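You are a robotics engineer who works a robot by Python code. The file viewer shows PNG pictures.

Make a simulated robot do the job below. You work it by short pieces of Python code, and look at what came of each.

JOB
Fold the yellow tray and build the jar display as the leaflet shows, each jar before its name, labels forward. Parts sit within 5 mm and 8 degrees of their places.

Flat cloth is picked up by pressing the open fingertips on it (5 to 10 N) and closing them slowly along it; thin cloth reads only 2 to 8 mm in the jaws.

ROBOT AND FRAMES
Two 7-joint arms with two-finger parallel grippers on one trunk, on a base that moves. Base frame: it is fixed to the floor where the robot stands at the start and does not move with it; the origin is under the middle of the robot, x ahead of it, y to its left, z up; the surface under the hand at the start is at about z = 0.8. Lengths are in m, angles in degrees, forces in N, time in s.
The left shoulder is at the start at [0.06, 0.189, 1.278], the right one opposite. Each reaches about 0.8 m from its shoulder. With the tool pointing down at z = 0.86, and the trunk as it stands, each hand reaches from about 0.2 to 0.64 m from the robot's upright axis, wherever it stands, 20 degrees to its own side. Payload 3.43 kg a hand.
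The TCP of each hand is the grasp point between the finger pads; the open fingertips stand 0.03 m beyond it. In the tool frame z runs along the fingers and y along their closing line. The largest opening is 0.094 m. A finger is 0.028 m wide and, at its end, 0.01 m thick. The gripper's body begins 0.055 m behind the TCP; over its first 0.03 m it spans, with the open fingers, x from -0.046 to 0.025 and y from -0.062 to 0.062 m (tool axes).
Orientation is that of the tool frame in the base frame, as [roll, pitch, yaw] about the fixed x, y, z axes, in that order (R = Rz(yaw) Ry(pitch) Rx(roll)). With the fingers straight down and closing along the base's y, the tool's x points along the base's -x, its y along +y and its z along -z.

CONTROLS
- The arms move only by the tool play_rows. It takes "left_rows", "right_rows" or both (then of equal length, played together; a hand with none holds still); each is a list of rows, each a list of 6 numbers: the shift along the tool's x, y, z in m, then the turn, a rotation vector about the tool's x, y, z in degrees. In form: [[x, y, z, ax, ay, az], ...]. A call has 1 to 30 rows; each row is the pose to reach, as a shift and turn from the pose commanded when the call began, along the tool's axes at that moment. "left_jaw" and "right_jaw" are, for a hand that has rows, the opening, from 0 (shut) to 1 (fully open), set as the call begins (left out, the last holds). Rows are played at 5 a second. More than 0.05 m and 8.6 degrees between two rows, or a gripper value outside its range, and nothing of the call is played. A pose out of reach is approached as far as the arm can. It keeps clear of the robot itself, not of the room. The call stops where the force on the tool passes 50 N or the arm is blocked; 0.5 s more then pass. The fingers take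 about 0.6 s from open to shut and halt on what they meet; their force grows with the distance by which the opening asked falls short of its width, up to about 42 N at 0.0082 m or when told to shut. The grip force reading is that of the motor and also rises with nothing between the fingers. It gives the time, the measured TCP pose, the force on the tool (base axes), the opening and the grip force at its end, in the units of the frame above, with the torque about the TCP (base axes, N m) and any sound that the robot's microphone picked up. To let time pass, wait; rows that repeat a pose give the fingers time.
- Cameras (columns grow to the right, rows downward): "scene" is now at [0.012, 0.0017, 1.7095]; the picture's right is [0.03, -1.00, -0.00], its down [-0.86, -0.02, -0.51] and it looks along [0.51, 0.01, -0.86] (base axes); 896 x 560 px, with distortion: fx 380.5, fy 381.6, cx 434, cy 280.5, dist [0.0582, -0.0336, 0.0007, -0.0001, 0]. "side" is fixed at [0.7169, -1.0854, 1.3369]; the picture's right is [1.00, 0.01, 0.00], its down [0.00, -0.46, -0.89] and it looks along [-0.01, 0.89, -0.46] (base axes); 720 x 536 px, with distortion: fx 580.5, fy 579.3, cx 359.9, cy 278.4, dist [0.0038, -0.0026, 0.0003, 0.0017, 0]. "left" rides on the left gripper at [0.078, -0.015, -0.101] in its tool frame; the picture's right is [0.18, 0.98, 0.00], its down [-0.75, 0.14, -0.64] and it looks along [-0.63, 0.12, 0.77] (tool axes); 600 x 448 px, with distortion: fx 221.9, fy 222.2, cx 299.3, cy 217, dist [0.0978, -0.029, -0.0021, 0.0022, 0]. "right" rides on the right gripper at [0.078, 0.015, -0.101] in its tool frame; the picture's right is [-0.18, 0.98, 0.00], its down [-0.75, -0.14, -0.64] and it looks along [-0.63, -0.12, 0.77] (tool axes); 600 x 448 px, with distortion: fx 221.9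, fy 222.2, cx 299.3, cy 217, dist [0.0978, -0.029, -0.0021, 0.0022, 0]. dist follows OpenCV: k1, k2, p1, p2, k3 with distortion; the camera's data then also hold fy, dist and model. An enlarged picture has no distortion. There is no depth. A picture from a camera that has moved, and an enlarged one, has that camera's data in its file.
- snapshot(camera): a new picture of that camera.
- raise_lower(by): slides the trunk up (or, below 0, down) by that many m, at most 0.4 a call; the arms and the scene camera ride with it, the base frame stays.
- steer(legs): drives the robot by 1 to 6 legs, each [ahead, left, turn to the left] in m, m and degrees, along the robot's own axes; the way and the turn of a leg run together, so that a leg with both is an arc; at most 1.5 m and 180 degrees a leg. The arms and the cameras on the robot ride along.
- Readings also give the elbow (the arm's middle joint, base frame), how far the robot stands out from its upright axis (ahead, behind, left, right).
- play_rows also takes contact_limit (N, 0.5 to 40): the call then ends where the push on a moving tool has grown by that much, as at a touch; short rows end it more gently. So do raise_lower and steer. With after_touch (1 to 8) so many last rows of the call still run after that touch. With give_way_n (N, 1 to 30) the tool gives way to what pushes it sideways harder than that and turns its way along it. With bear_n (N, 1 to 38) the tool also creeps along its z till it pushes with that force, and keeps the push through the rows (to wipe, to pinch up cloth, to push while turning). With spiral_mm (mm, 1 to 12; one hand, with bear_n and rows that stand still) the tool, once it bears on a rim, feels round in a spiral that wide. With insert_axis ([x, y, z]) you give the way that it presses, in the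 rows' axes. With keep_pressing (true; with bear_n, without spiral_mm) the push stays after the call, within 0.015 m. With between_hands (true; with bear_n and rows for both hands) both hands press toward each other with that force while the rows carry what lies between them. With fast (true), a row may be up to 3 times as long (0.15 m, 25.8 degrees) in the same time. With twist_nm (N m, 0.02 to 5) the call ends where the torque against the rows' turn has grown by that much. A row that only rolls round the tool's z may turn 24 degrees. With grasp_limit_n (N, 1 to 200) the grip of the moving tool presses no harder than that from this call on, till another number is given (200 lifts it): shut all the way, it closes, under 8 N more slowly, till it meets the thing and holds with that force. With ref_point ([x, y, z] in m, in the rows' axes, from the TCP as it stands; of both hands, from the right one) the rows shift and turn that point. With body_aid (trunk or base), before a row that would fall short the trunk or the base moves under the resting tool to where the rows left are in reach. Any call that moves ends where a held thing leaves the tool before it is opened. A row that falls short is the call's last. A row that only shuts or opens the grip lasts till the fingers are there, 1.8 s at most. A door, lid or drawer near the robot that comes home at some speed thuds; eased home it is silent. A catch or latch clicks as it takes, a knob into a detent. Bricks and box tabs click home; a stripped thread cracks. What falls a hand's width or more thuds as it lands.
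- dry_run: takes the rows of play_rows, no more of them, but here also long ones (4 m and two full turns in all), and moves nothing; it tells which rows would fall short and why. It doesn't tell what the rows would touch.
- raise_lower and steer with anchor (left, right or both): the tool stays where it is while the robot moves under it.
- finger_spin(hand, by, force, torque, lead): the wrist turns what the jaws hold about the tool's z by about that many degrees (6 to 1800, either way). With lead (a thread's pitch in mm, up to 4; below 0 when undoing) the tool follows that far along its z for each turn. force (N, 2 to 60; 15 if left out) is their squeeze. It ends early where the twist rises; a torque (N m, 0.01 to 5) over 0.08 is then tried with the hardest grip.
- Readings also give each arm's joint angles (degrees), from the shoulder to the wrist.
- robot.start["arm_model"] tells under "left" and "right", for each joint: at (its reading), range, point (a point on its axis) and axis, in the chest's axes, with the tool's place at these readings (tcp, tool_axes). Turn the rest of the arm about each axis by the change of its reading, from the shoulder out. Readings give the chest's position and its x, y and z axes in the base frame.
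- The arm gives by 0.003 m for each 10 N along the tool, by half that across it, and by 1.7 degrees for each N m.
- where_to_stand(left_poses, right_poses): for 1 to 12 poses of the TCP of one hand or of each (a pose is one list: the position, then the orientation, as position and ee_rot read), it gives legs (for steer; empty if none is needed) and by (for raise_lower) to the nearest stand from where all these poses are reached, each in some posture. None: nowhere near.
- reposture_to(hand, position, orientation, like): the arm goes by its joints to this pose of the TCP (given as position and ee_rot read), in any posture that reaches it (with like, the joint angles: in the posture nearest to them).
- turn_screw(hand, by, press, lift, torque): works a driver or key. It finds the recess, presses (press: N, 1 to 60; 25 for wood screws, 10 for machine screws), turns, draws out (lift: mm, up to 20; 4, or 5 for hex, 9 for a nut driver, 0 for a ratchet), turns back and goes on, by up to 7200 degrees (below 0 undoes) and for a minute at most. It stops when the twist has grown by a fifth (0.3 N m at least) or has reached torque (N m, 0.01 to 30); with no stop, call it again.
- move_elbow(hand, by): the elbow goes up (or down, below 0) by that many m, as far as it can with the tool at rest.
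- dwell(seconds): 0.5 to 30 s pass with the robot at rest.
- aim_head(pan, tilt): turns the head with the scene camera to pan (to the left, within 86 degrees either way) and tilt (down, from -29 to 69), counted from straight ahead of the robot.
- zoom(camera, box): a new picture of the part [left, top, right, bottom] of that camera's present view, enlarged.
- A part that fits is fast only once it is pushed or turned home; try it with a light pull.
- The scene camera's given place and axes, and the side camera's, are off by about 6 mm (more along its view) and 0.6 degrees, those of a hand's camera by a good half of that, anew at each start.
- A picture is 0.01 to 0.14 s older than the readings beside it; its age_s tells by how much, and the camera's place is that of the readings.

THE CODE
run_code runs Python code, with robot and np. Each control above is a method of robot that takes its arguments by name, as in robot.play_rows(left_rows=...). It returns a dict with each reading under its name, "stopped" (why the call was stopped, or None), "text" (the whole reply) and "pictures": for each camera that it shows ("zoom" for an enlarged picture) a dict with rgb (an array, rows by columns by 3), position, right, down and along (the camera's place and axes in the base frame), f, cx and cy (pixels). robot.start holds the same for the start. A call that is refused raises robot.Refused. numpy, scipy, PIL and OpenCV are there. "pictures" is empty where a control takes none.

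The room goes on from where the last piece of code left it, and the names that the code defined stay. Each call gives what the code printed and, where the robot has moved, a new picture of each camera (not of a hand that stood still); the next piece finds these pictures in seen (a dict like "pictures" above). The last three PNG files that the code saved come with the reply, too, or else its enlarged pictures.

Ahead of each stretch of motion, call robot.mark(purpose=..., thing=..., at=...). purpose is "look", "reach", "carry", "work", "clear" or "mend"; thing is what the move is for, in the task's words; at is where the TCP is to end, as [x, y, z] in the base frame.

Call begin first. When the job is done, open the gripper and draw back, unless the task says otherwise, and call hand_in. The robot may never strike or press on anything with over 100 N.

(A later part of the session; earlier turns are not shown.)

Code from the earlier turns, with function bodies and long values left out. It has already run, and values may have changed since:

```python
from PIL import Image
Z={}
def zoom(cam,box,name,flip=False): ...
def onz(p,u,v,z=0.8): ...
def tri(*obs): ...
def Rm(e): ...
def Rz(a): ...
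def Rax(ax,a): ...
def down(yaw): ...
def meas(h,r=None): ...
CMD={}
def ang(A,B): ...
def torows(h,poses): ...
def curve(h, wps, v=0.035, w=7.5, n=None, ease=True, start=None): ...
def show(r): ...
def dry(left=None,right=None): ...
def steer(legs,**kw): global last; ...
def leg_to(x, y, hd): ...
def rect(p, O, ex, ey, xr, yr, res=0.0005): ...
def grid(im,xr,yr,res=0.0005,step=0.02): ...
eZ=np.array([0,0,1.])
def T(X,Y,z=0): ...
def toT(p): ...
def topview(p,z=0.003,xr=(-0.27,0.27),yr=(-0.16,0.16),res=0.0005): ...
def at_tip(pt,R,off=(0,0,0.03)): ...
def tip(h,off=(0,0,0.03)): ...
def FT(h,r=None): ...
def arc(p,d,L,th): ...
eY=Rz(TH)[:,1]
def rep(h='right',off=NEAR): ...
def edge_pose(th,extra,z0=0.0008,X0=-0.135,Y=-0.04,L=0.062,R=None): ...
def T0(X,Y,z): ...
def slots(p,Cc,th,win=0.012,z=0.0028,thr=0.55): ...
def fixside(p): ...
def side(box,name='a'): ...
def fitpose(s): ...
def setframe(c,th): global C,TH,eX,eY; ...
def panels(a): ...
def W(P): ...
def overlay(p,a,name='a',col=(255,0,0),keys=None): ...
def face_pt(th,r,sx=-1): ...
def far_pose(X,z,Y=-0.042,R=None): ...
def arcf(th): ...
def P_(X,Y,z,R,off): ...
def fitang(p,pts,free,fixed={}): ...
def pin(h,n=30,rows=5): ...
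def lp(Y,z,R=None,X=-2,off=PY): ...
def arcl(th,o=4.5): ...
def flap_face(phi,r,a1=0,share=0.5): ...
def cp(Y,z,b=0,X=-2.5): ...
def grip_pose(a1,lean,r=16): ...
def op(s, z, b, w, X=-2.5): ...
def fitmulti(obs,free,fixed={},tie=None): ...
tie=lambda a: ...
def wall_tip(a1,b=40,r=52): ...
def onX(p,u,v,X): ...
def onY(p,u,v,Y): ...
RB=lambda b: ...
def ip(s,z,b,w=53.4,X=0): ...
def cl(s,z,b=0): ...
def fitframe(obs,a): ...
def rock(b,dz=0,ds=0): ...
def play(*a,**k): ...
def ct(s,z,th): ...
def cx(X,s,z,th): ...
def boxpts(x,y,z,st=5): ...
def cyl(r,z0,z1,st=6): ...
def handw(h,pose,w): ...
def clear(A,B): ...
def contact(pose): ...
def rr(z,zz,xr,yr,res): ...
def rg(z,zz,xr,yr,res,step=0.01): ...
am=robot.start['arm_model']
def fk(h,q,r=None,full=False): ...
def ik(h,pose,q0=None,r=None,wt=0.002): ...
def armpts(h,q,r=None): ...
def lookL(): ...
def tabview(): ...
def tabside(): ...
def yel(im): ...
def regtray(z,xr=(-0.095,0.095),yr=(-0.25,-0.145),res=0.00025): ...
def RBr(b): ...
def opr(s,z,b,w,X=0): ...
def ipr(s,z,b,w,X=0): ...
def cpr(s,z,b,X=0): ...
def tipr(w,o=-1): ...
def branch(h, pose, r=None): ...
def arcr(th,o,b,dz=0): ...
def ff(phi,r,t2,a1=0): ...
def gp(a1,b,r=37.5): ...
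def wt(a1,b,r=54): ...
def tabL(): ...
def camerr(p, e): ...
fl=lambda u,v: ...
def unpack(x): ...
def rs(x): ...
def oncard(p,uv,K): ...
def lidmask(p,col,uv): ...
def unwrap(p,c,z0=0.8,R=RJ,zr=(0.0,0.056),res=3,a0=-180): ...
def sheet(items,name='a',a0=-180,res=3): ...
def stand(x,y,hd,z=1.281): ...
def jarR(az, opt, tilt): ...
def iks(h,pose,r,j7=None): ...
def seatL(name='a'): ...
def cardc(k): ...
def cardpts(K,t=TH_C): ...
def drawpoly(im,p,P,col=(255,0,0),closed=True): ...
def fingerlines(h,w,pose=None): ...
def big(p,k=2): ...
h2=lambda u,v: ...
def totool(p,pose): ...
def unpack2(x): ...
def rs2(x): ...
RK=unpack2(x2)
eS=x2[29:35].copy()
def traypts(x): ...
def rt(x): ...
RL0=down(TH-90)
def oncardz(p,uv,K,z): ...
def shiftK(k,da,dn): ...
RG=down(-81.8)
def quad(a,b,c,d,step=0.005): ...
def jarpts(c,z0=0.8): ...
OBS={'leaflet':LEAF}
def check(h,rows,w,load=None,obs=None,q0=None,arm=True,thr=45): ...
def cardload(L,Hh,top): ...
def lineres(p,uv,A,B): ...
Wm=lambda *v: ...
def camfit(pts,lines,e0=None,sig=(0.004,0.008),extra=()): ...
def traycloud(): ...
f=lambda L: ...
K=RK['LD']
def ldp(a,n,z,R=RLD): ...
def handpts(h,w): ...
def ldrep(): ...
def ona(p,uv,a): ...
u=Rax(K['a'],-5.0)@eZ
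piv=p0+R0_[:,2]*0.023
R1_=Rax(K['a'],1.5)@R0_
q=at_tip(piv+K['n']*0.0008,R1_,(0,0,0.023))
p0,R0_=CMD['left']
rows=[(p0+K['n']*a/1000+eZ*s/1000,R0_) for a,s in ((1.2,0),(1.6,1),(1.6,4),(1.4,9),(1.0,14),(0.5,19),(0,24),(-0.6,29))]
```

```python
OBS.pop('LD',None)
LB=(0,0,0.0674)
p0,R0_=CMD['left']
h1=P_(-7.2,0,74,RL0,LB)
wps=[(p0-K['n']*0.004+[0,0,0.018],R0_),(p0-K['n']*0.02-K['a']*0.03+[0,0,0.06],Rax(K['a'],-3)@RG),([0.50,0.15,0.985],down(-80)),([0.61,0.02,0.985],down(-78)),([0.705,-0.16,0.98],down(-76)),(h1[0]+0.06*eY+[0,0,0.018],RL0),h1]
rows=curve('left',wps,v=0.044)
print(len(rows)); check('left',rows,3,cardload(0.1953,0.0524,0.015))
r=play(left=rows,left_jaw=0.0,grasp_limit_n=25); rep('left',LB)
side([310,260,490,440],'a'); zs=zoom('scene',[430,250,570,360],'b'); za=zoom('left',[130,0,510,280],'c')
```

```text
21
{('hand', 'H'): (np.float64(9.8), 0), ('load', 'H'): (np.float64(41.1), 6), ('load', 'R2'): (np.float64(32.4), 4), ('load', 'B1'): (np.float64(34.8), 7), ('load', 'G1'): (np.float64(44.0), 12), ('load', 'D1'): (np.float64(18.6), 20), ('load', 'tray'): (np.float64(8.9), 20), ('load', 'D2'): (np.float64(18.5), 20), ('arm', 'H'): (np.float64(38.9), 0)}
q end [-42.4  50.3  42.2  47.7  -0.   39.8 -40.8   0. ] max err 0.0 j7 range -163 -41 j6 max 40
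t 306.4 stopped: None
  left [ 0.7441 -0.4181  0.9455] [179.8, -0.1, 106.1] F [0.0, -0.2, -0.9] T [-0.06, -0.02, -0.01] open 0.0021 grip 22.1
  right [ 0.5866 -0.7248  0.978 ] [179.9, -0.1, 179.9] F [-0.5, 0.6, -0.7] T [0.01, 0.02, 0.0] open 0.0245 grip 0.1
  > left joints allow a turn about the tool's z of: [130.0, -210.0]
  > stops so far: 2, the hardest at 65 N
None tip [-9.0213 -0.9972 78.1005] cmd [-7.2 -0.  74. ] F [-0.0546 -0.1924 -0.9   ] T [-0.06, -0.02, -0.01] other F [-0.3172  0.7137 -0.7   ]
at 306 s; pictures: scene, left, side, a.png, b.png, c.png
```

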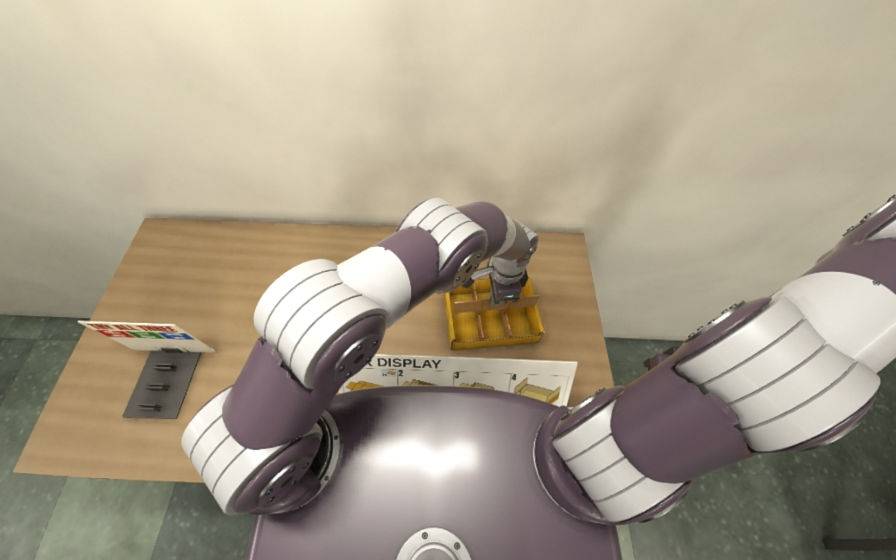

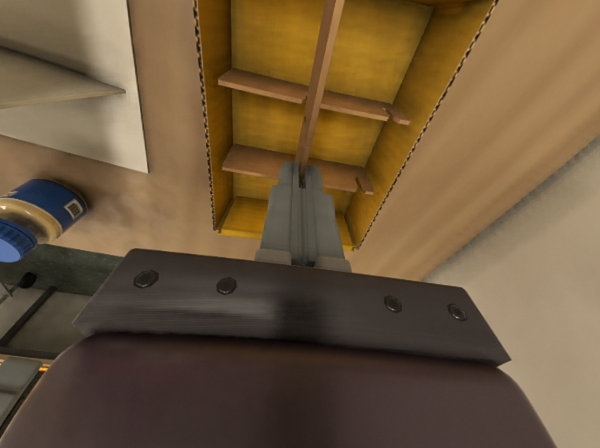

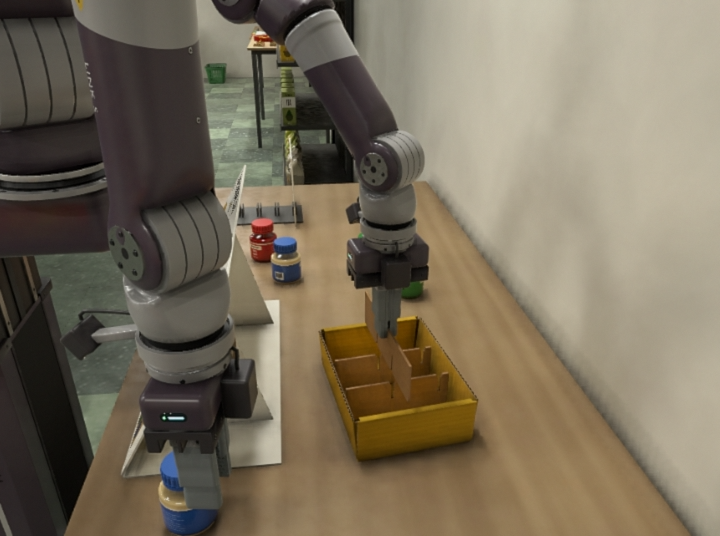

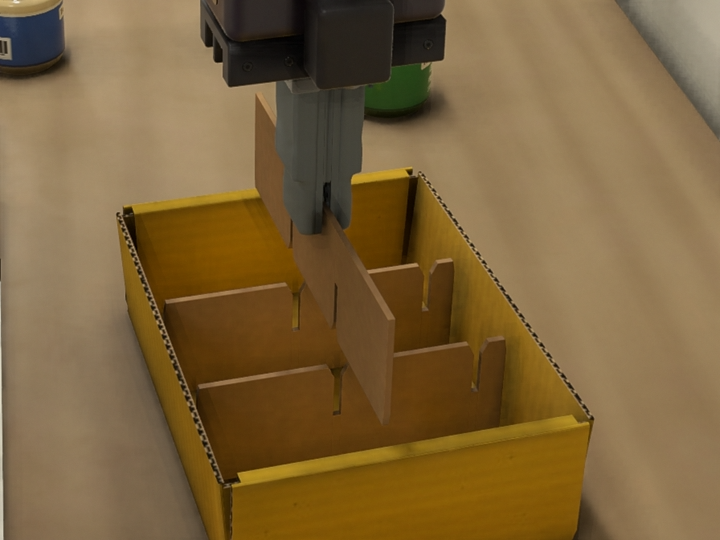

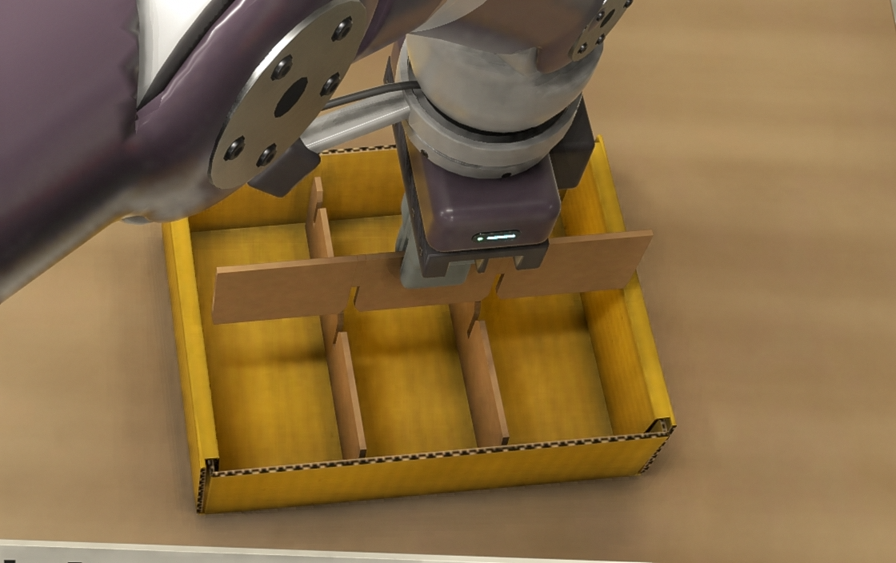

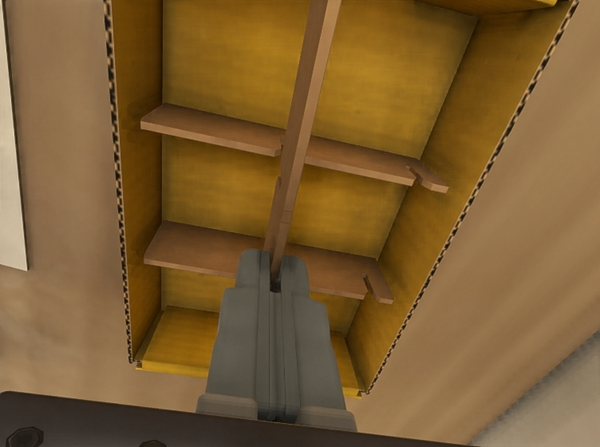

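```python
a=Z['a']
for nm,uv in [('D1 top front',(165,302)),('D1 top back',(452,262)),('D2 top front',(198,388)),('D2 top back',(504,340))]: print(nm,np.round(toT(onz(a,*uv,0.8556))*1000,1))
for nm,uv,Y in [('D1 slot',(296,329),31.9),('D2 slot',(337,413),-34.3),('D1 slot2',(424,310),31.9),('D2 slot2',(475,389),-34.3)]: print(nm,np.round(toT(onY(a,*uv,Y/1000))*1000,1))
Image.fromarray(zs['rgb'][150:520,150:700]).resize((1650,1110),Image.BICUBIC).save('b.png')
Image.fromarray(a['rgb'][80:440,150:520]).resize((1110,1080),Image.BICUBIC).save('a.png')
```

```text
D1 top front [-72.2  34.5  55.6]
D1 top back [72.  31.8 55.6]
D2 top front [-72.6 -33.   55.6]
D2 top back [ 71.9 -34.4  55.6]
D1 slot [-7.6 31.9 29.9]
D2 slot [ -7.9 -34.3  29.7]
D1 slot2 [58.9 31.9 29.2]
D2 slot2 [ 59.4 -34.3  30. ]
at 306 s; pictures: b.png, a.png
```

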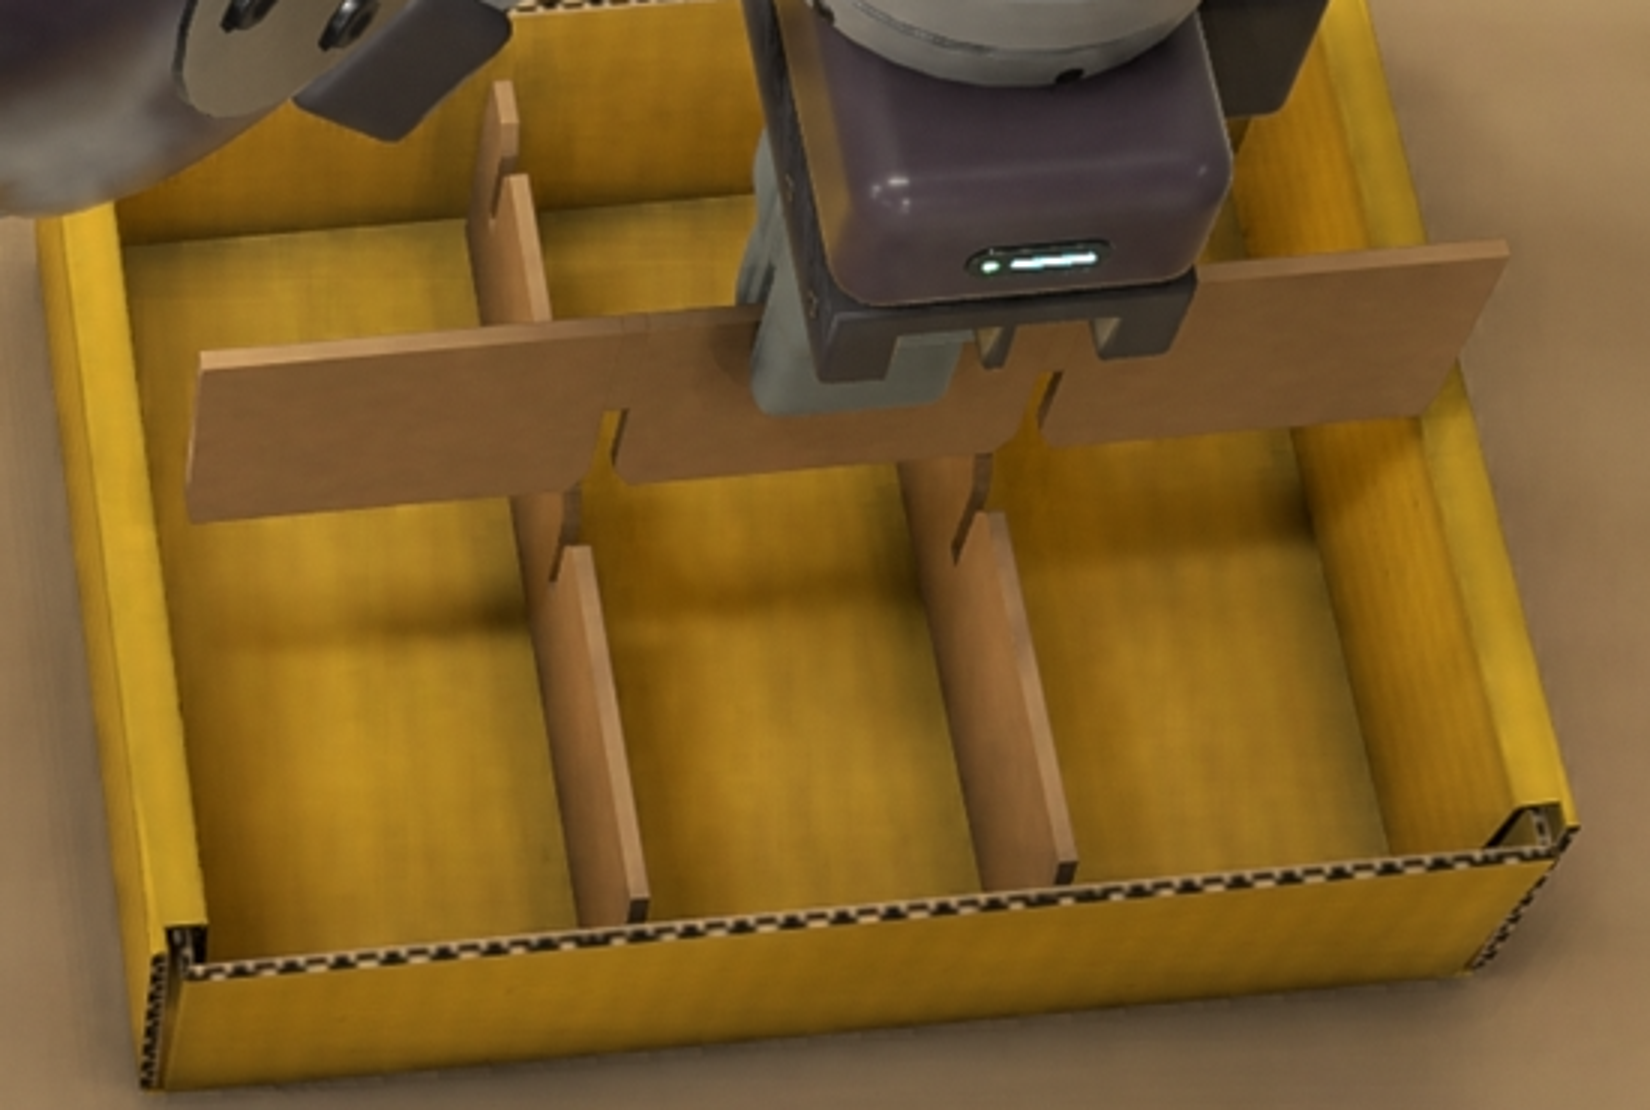

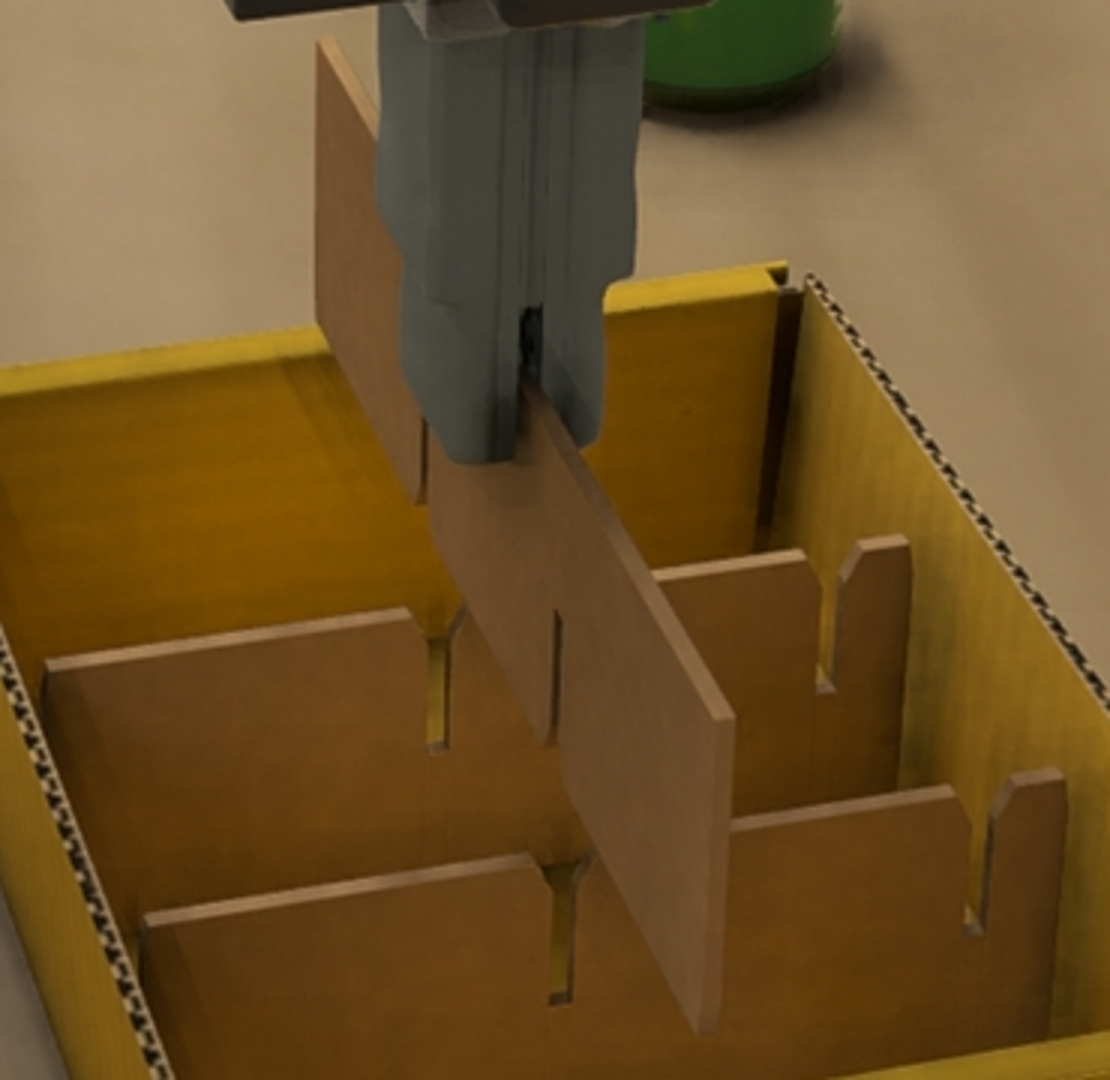

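```python
cs=lambda x,y:(150+(x+.5)/3-.5,150+(y+.5)/3-.5); cd=lambda x,y:(150+(x+.5)/3-.5,80+(y+.5)/3-.5)
eS1=camfit([(zs,cs(639,897),(-72.4,33.5,55.6)),(zs,cs(503,83),(72.2,33.5,55.6)),(zs,cs(1067,861),(-72.7,-32.8,55.6)),(zs,cs(578,547),(-12.3,33.5,55.6)),(zs,cs(994,513),(-12.6,-32.8,55.6)),
   (zs,cs(206,925),(-70.7,99.7,65.3)),(zs,cs(1522,805),(-70.7,-99.7,65.3)),(zs,cs(142,1089),(-76.5,110.2,0.5)),(zs,cs(1478,970),(-76.5,-110.2,0.5))],[],e0=eS,sig=(0.004,0.008))
S_=camerr(zs,eS1)
for nm,s,d in [('right top',(1508,255),(714,722)),('right bottom',(1422,414),(701,1036)),('left top',(201,367),(317,42)),('left bottom',(191,523),(317,322)),('right slot top',(1050,372),(557,609))]:
    X,e=tri((S_,*cs(*s)),(a,*cd(*d))); print(nm,np.round(toT(X)*1000,1),e)
```

```text
e [-0.2 -2.2 -1. ] [-0.66  0.06  0.03] res [ 0.7  2.5  0.1  0.1  0.4  2.3  1.1  0.3  0.4  0.2  2.5 -5.2 -4.5 -3.8 -2.8  2.5  2.3  1.2]
right top [-10.1 -99.  126.7] [0.0005, 0.0005]
right bottom [ -9.8 -98.3  73.3] [0.0, 0.0]
left top [-10.5  97.  127.3] [0.0006, 0.0006]
left bottom [-10.6  96.2  73.7] [0.0003, 0.0003]
right slot top [-10.6 -34.1 101.6] [0.0002, 0.0002]
at 306 s; pictures: none, as the robot has not moved
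```

```python
robot.mark(purpose='carry',thing='long divider',at=[float(x) for x in T(-0.0075,0,0.073)])
RLp=Rz(-0.15)@RL0
rows=[P_(-6.4,1.0,z,RLp,LB) for z in (70,65,60,55,50,45,40)]
r=play(left=rows,contact_limit=2.5); rep('left',LB)
a=side([310,290,490,470],'a'); zs=zoom('scene',[440,265,555,355],'b'); za=zoom('left',[200,0,440,200],'c')
```

```text
t 308.2 stopped: None
  left [ 0.7444 -0.417   0.9114] [179.8, -0.1, 106.1] F [-0.3, -0.5, -1.1] T [-0.02, -0.01, -0.03] open 0.0021 grip 22.1
  right [ 0.5867 -0.7249  0.978 ] [179.9, -0.1, 179.9] F [-0.2, -0.2, -0.3] T [0.01, 0.03, -0.01] open 0.0245 grip 0.1
  > left joints allow a turn about the tool's z of: [130.0, -210.0]
  > stops so far: 2, the hardest at 65 N
None tip [-8.4325 -0.0209 44.0005] cmd [-6.4  1.  40. ] F [-0.4251 -0.3991 -1.1   ] T [-0.02, -0.01, -0.03] other F [-0.247  -0.1378 -0.3   ]
at 308 s; pictures: scene, left, side, a.png, b.png, c.png
```

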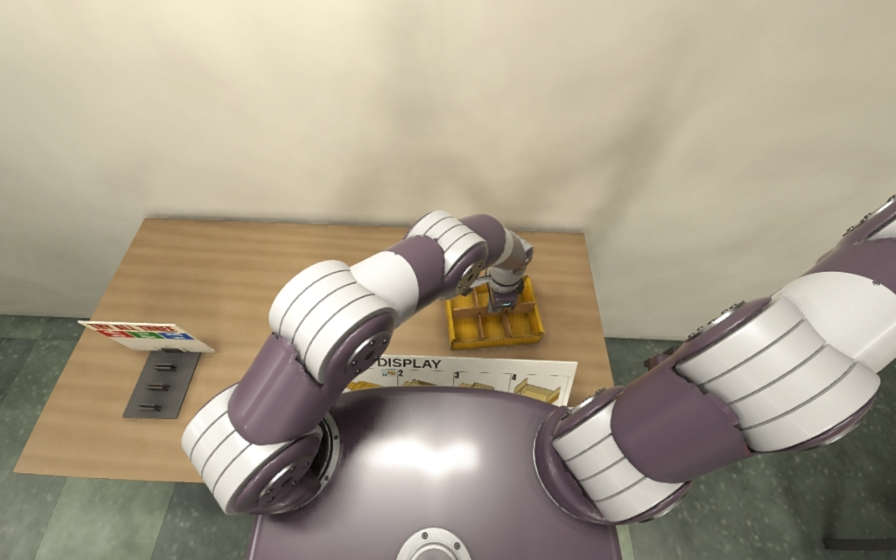

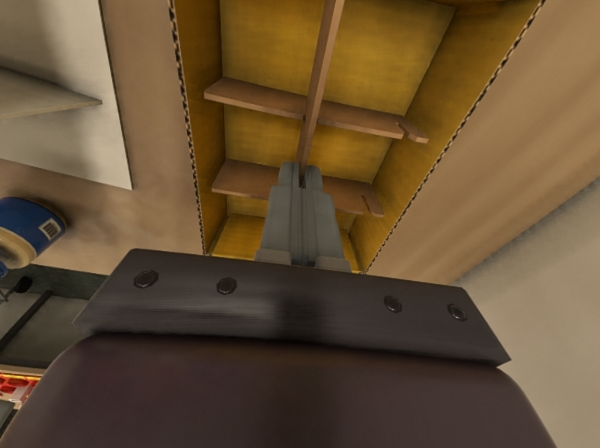

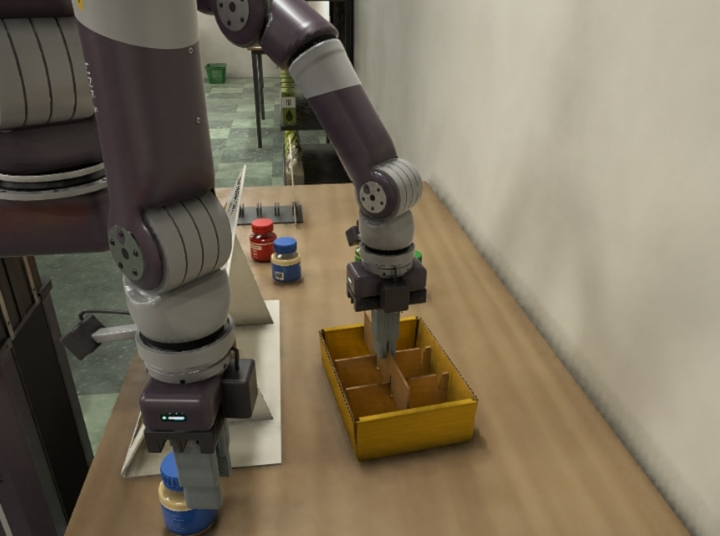

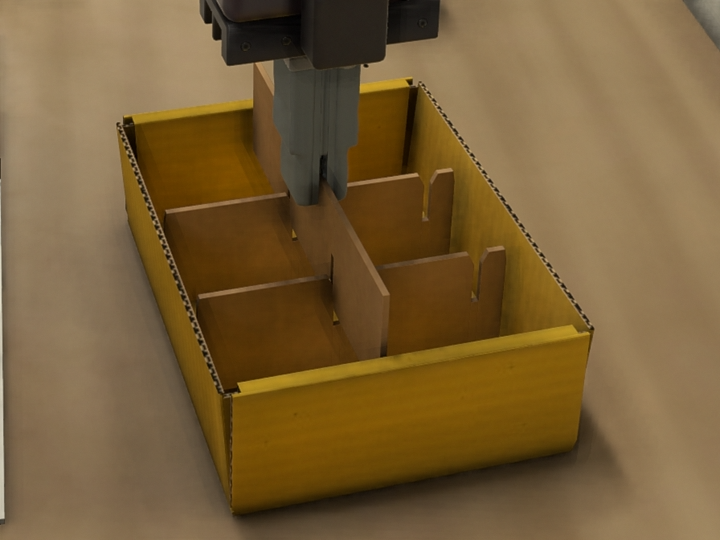

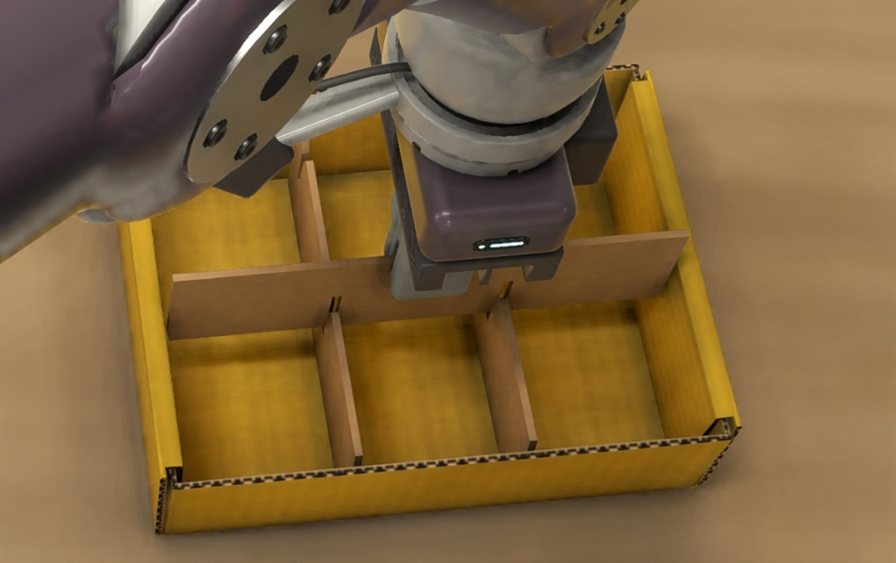

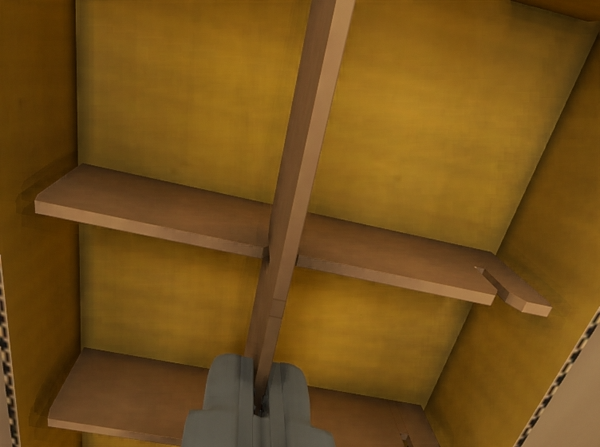

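```python
rows=[P_(-6.3,1.0,z,RLp,LB) for z in (36,31,26,21,16,11,7,4,2,0,-2)]
r=play(left=rows,contact_limit=4); rep('left',LB)
a=side([310,290,490,470],'a'); zs=zoom('scene',[440,265,555,355],'b'); za=zoom('left',[200,0,440,200],'c')
```

```text
t 310.9 stopped: stopped in row 11 (left hand): the force on the tool changed by as much as was asked; the commanded pose now lies on the row's line, as far along as the tool got
  left [ 0.7443 -0.4168  0.8727] [179.8, 0.0, 106.0] F [-0.2, 0.2, 0.4] T [-0.05, -0.07, 0.04] open 0.0021 grip 22.0
  right [ 0.5869 -0.7248  0.9779] [179.9, -0.1, 179.9] F [0.9, -0.3, -0.4] T [-0.04, 0.01, 0.01] open 0.0245 grip 0.1
  > left joints allow a turn about the tool's z of: [130.0, -210.0]
  > stops so far: 2, the hardest at 65 N
  > stopped in row 11 (left hand): the force on the tool changed by as much as was asked; the commanded pose now lies on the row's line, as far along as the tool got
stopped in row 11 (left hand): the force on the tool changed by as much as was asked; the commanded pose now lies on the row's line, as far along as the tool got tip [-8.4736  0.0808  5.3004] cmd [-8.4736  0.0808  5.3004] F [-0.1378  0.247   0.4   ] T [-0.05, -0.07, 0.04] other F [ 0.7839 -0.5343 -0.4   ]
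at 311 s; pictures: scene, left, side, a.png, b.png, c.png
```

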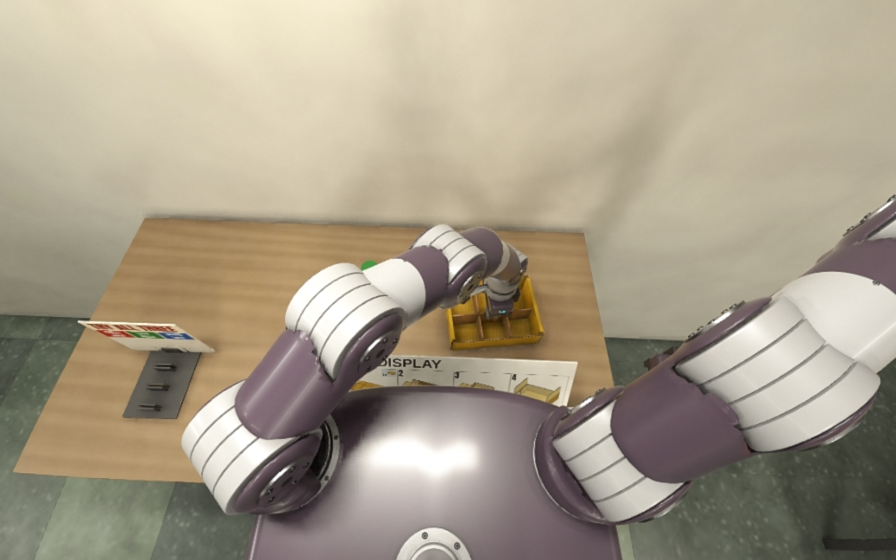

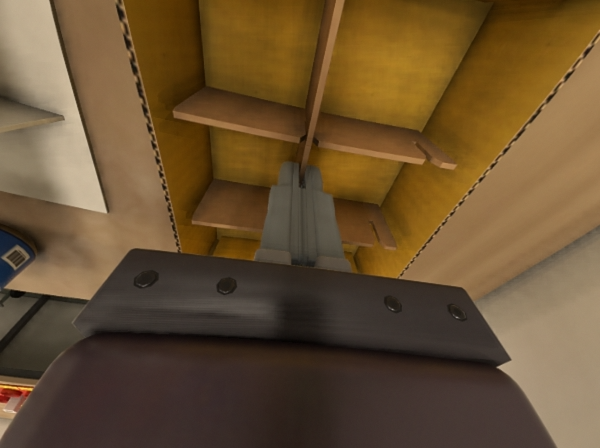

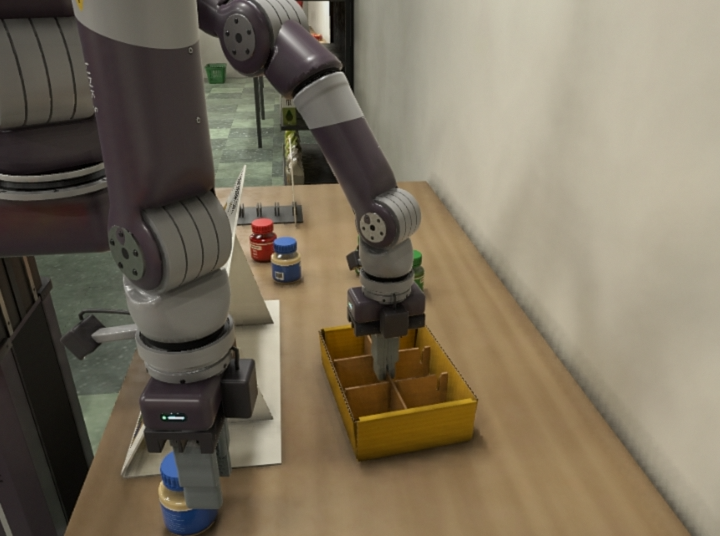

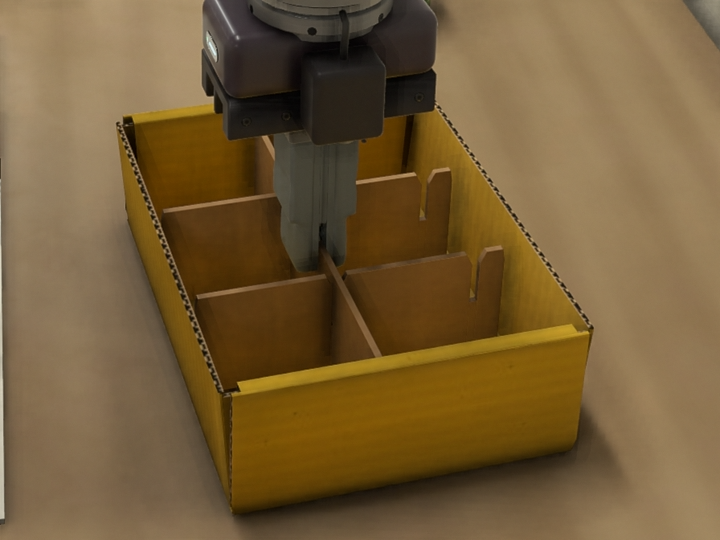

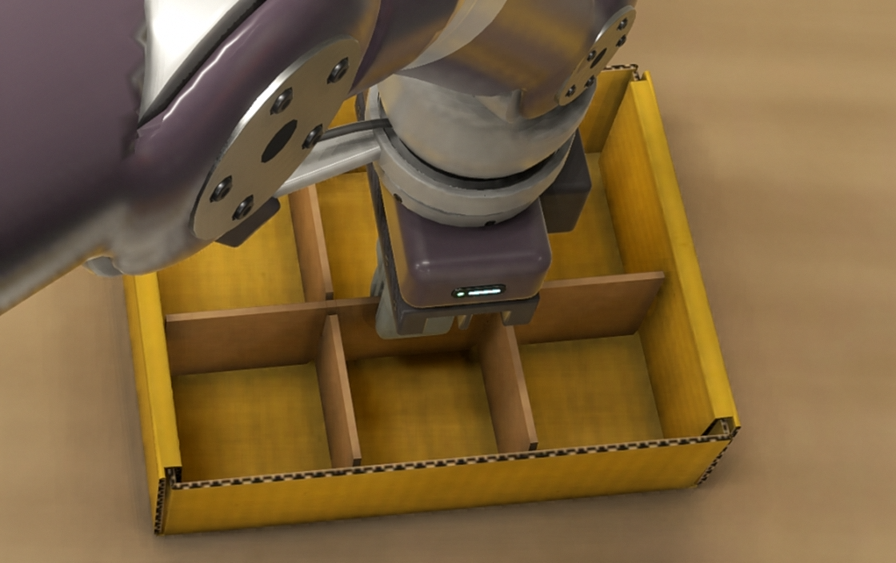

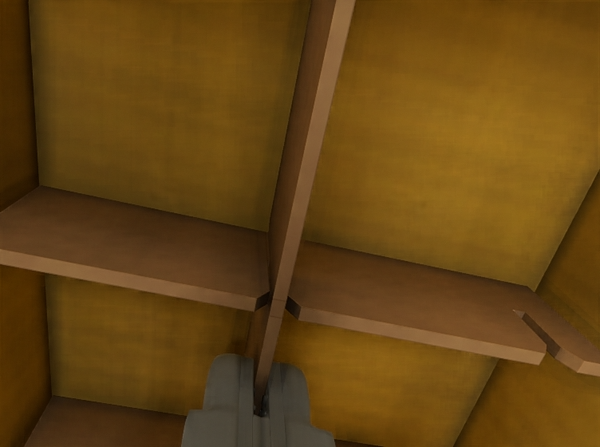

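```python
Kh=RK['H']; RH_=down(Kh['yaw']-90)
OBS['LD']=W(quad([-8.7,-97.6,2.8],[-8.7,97.6,2.8],[-8.7,97.6,55.4],[-8.7,-97.6,55.4],5)/1000)
# the record of the command: on the last row's line
CMD['left']=P_(-7.4,0.5,3.5,RLp,LB)
p0,R0_=CMD['left']
gH=Kh['o']+Kh['n']*0.0015+Kh['up']*0.152; gH[2]=0.9776-0.024+0.03; print(gH)
lift=[(p0+[0,0,z],R0_) for z in (0.008,0.026,0.055)]
wps=[(p0+eY*0.025+[0,0,0.10],R0_),([0.69,-0.17,1.02],down(-76)),([0.60,0.05,1.04],down(-79)),(gH+[0.008,-0.07,0.058],RH_),(gH+[0,0,0.04],RH_)]
rows=lift+curve('left',wps,v=0.046,start=lift[-1],ease=True)+[(gH+[0,0,z],RH_) for z in (0.022,0.008,0.0)]
print(len(rows)); q=check('left',rows,22.6); dry(left=rows)
HB=(0,0,0.006+0.1683)
for z in (75,3): print(ik('left',P_(58,0,z,RL0,HB)))
```

```text
[0.5278 0.3248 0.9836]
26
{('hand', 'H'): (np.float64(9.6), 25), ('hand', 'D1'): (np.float64(18.9), 0), ('hand', 'D2'): (np.float64(19.3), 0), ('hand', 'LD'): (np.float64(10.1), 0)}
q end [  60.4   53.3   32.7   45.4    0.1   48.6 -151.3    0. ] max err 0.0 j7 range -151 -41 j6 max 52
every row is in reach
(array([-36.71  ,  50.7802,  20.1007,  56.0461,   0.0809,  53.    , -46.4912]), np.float64(0.00029101511303627467))
(array([-36.7197,  56.0537,  31.9929,  41.774 ,   0.0846,  50.1064, -46.4875]), np.float64(4.277316933989912e-05))
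at 311 s; pictures: scene, side
```

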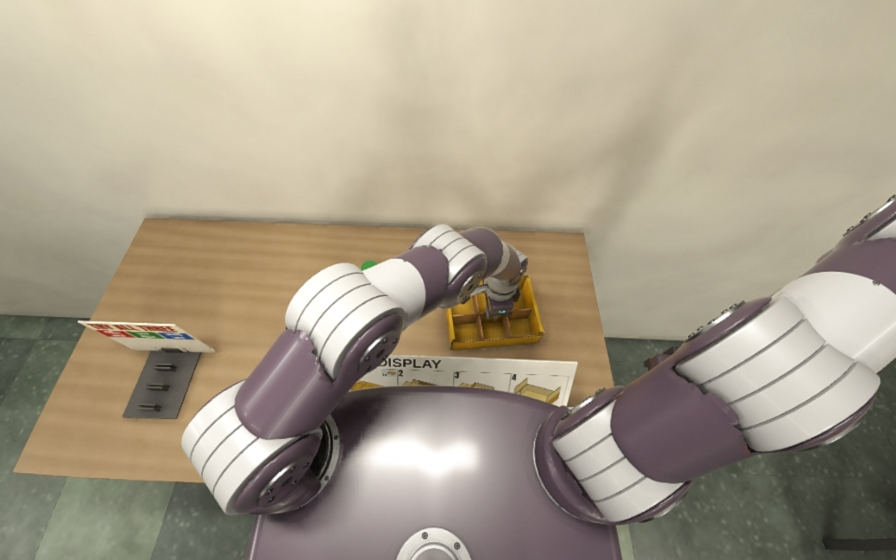

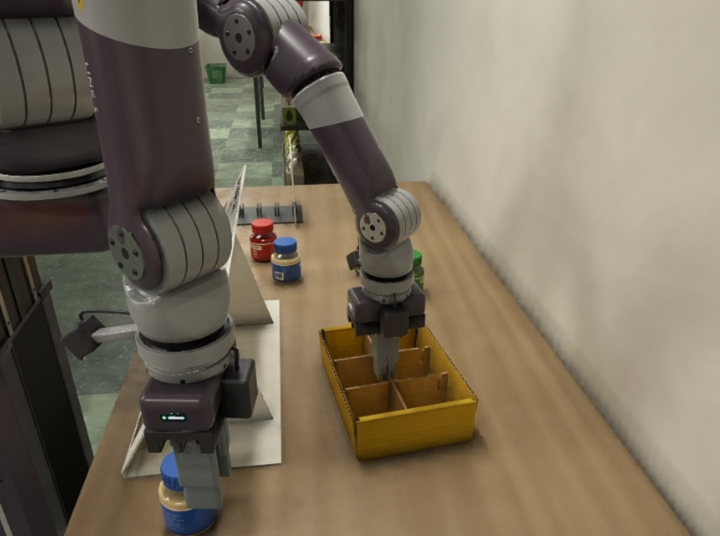

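```python
print(np.array(am['left']['range']))
hH=P_(58,0,74,RL0,HB)
test=[(gH,RH_),(gH+[0,0,0.04],RH_),(gH+[0.004,-0.03,0.085],RH_),(np.array([0.56,0.17,1.085]),down(-80)),(np.array([0.63,0.02,1.085]),down(-78)),(np.array([0.73,-0.17,1.08]),down(-76)),(hH[0]+0.06*eY+[0,0,0.02],RL0),hH]
qq=q
for t in test:
    qq,e=ik('left',t,qq); print(np.round(t[0],3),np.round(qq,1),round(e,2))
dry(left=[lift[-1],(np.array([0.60,0.05,1.04]),down(-79))]+test)
```

```text
[[-129.  129.]
 [ -18.  155.]
 [ -26.   95.]
 [   2.  147.]
 [-164.  164.]
 [-115.   55.]
 [-172.  172.]]
[0.528 0.325 0.984] [  60.4   53.3   32.7   45.4    0.1   48.6 -151.3] 0.0
[0.528 0.325 1.024] [  60.4   48.    32.5   48.     0.1   51.7 -151.3] 0.0
[0.532 0.295 1.069] [  58.7   35.9   35.9   56.9    0.1   51.3 -149.6] 0.0
[0.56  0.17  1.085] [  47.9   13.1   46.3   80.9    0.1   39.7 -136.9] 0.0
[0.63  0.02  1.085] [  22.9    2.4   50.8   93.1    0.2   33.7 -110. ] 0.0
[ 0.73 -0.17  1.08] [-11.1  12.6  46.6  82.6   0.1  38.1 -74.1] 0.0
[ 0.792 -0.341  1.068] [-31.5  35.5  34.1  60.6   0.1  49.7 -51.7] 0.0
[ 0.808 -0.399  1.048] [-36.7  50.7  20.6  55.6   0.1  53.  -46.5] 0.0
every row is in reach
at 311 s; pictures: scene, side
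```

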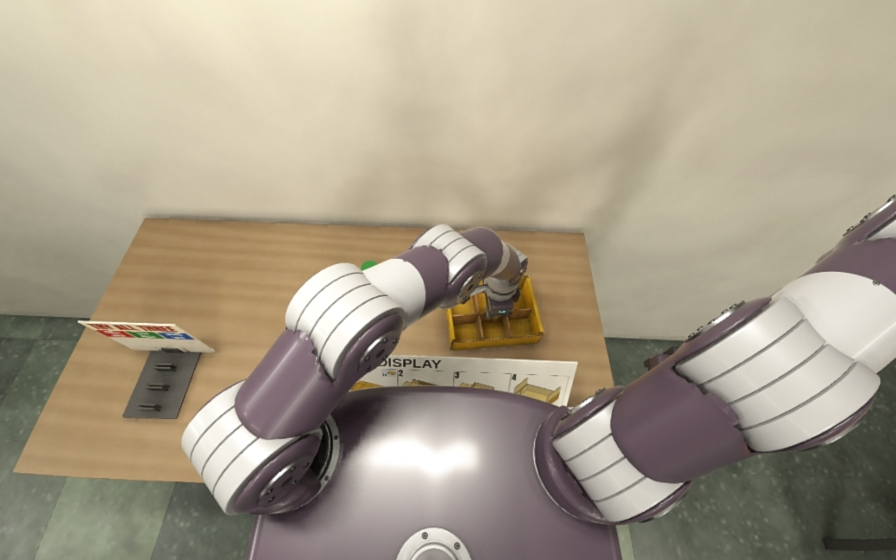

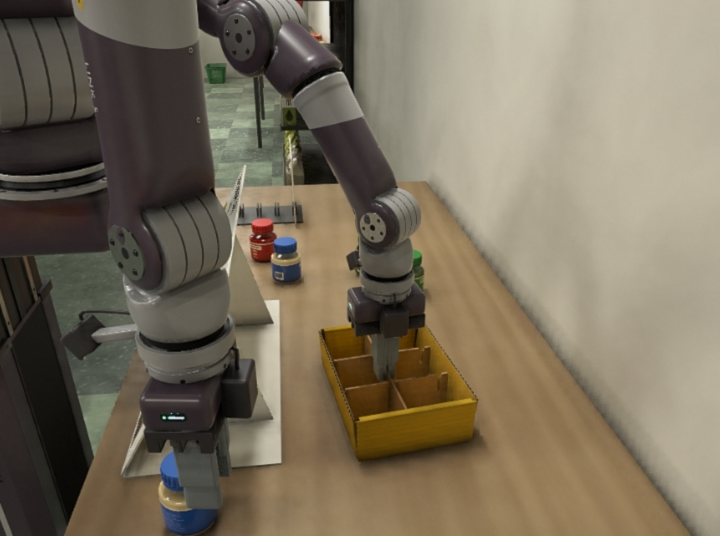

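```python
robot.mark(purpose='clear',thing='long divider',at=[float(x) for x in lift[-1][0]])
r=play(left=[CMD['left']],left_jaw=0.25,quiet=True); print(r['left_opening'])
assert r['left_opening']>0.018
robot.mark(purpose='reach',thing='header',at=[float(x) for x in gH])
r=play(left=rows)
def hrep():
    p,R=meas('left'); d=p+R[:,2]*0.03-Kh['o']-Kh['n']*0.0015; print('tips a,n,z',np.round([d@Kh['a']*1000,d@Kh['n']*1000,(p+R[:,2]*0.03)[2]*1000],1),'tilt',np.degrees(R[:,2]@Kh['n']))
hrep(); z=zoom('left',[200,0,500,225],'a'); b=side([230,100,350,227],'b'); side([310,290,490,470],'c')
```

```text
0.0239
t 317.4 stopped: None
  left [0.5235 0.3277 0.9861] [179.7, 0.0, 98.6] F [0.4, -0.1, -0.2] T [0.0, -0.01, 0.03] open 0.0239 grip 0.1
  right [ 0.5858 -0.7241  0.9782] [180.0, -0.1, 179.9] F [0.4, 0.2, 0.1] T [-0.01, -0.04, 0.01] open 0.0245 grip 0.1
  > left joints allow a turn about the tool's z of: [20.0, -320.0]
  > stops so far: 2, the hardest at 65 N
tips a,n,z [  3.4  -6.1 956.1] tilt 0.2999883152259588
at 317 s; pictures: scene, left, side, a.png, b.png, c.png
```

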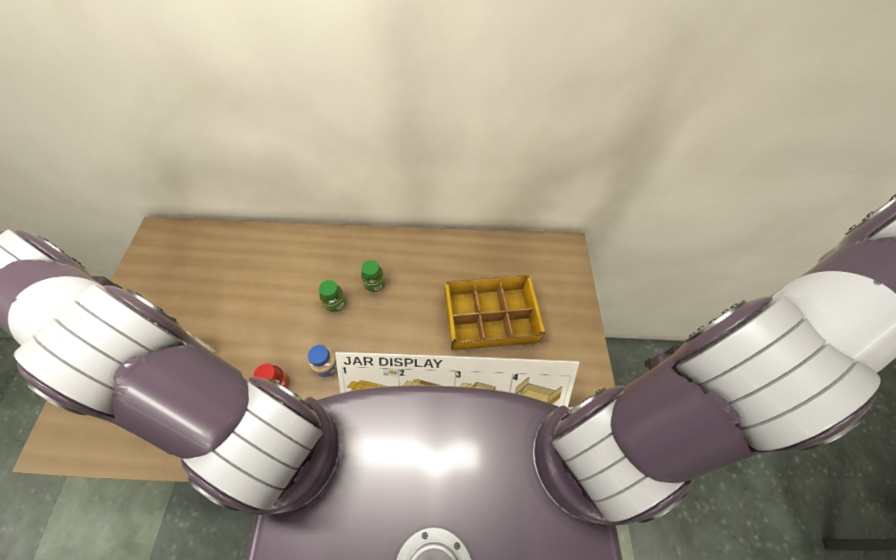

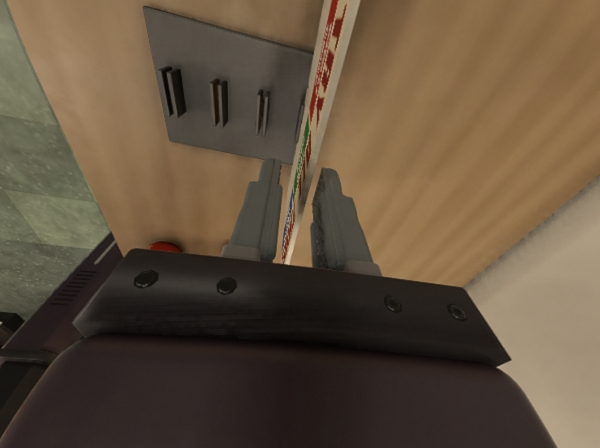

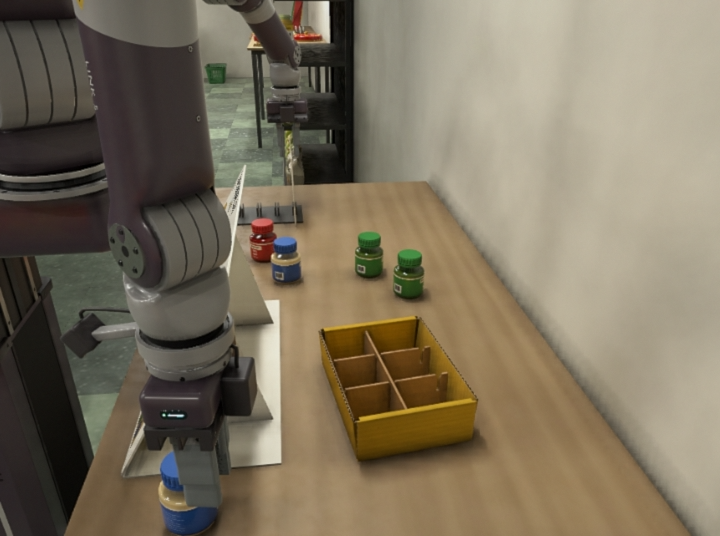

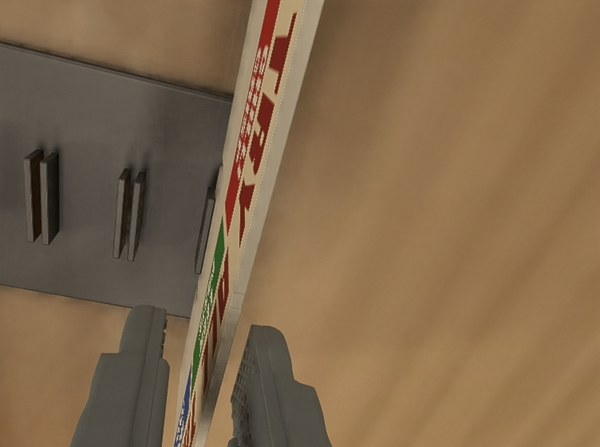

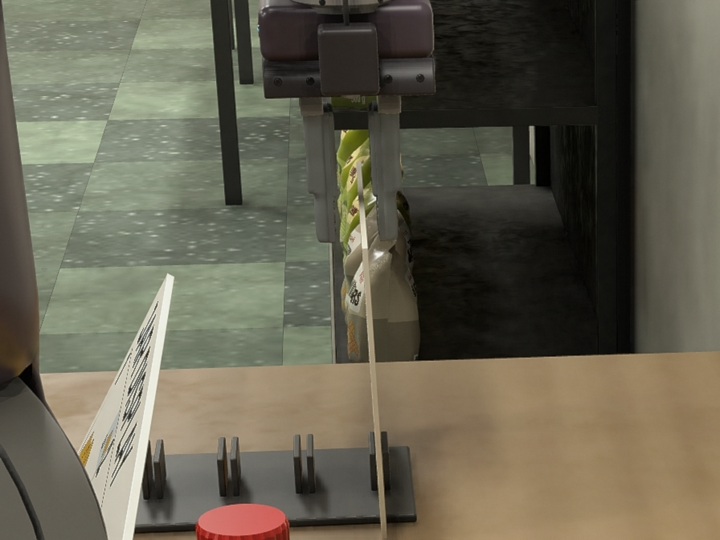

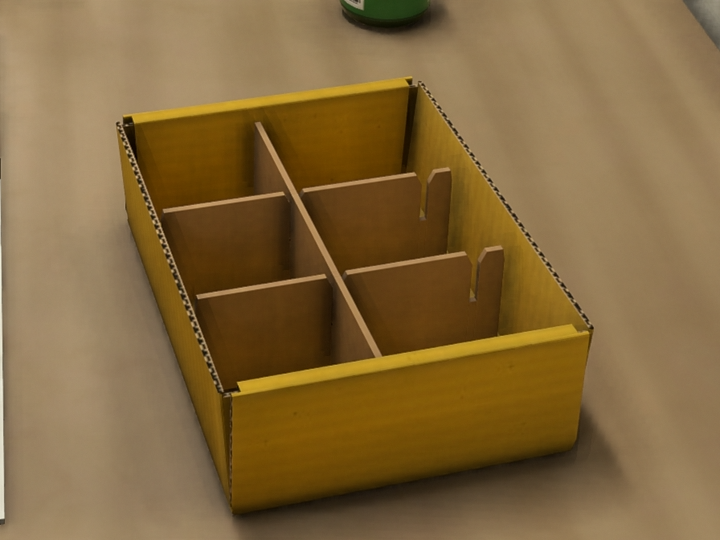

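```python
p,R=CMD['left']; q=(p+Kh['n']*0.0035-Kh['a']*0.0015-eZ*0.0015,Rz(-0.2)@R)
r=play(left=[q]*5,left_jaw=0.0,grasp_limit_n=25); hrep(); z=zoom('left',[200,0,500,225],'a'); b=side([230,100,350,227],'b')
```

```text
t 319.7 stopped: None
  left [0.5281 0.3245 0.9832] [179.4, 0.2, 98.0] F [0.5, 0.5, -0.1] T [0.07, -0.12, 0.02] open 0.0017 grip 25.7
  right [ 0.5859 -0.724   0.9782] [-179.8, 0.0, 179.9] F [0.3, 0.1, 0.1] T [-0.01, 0.01, 0.01] open 0.0245 grip 0.1
  > left joints allow a turn about the tool's z of: [20.0, -320.0]
  > stops so far: 2, the hardest at 65 N
tips a,n,z [ -0.5  -1.8 953.2] tilt 0.59955167981206
at 320 s; pictures: scene, left, side, a.png, b.png
```

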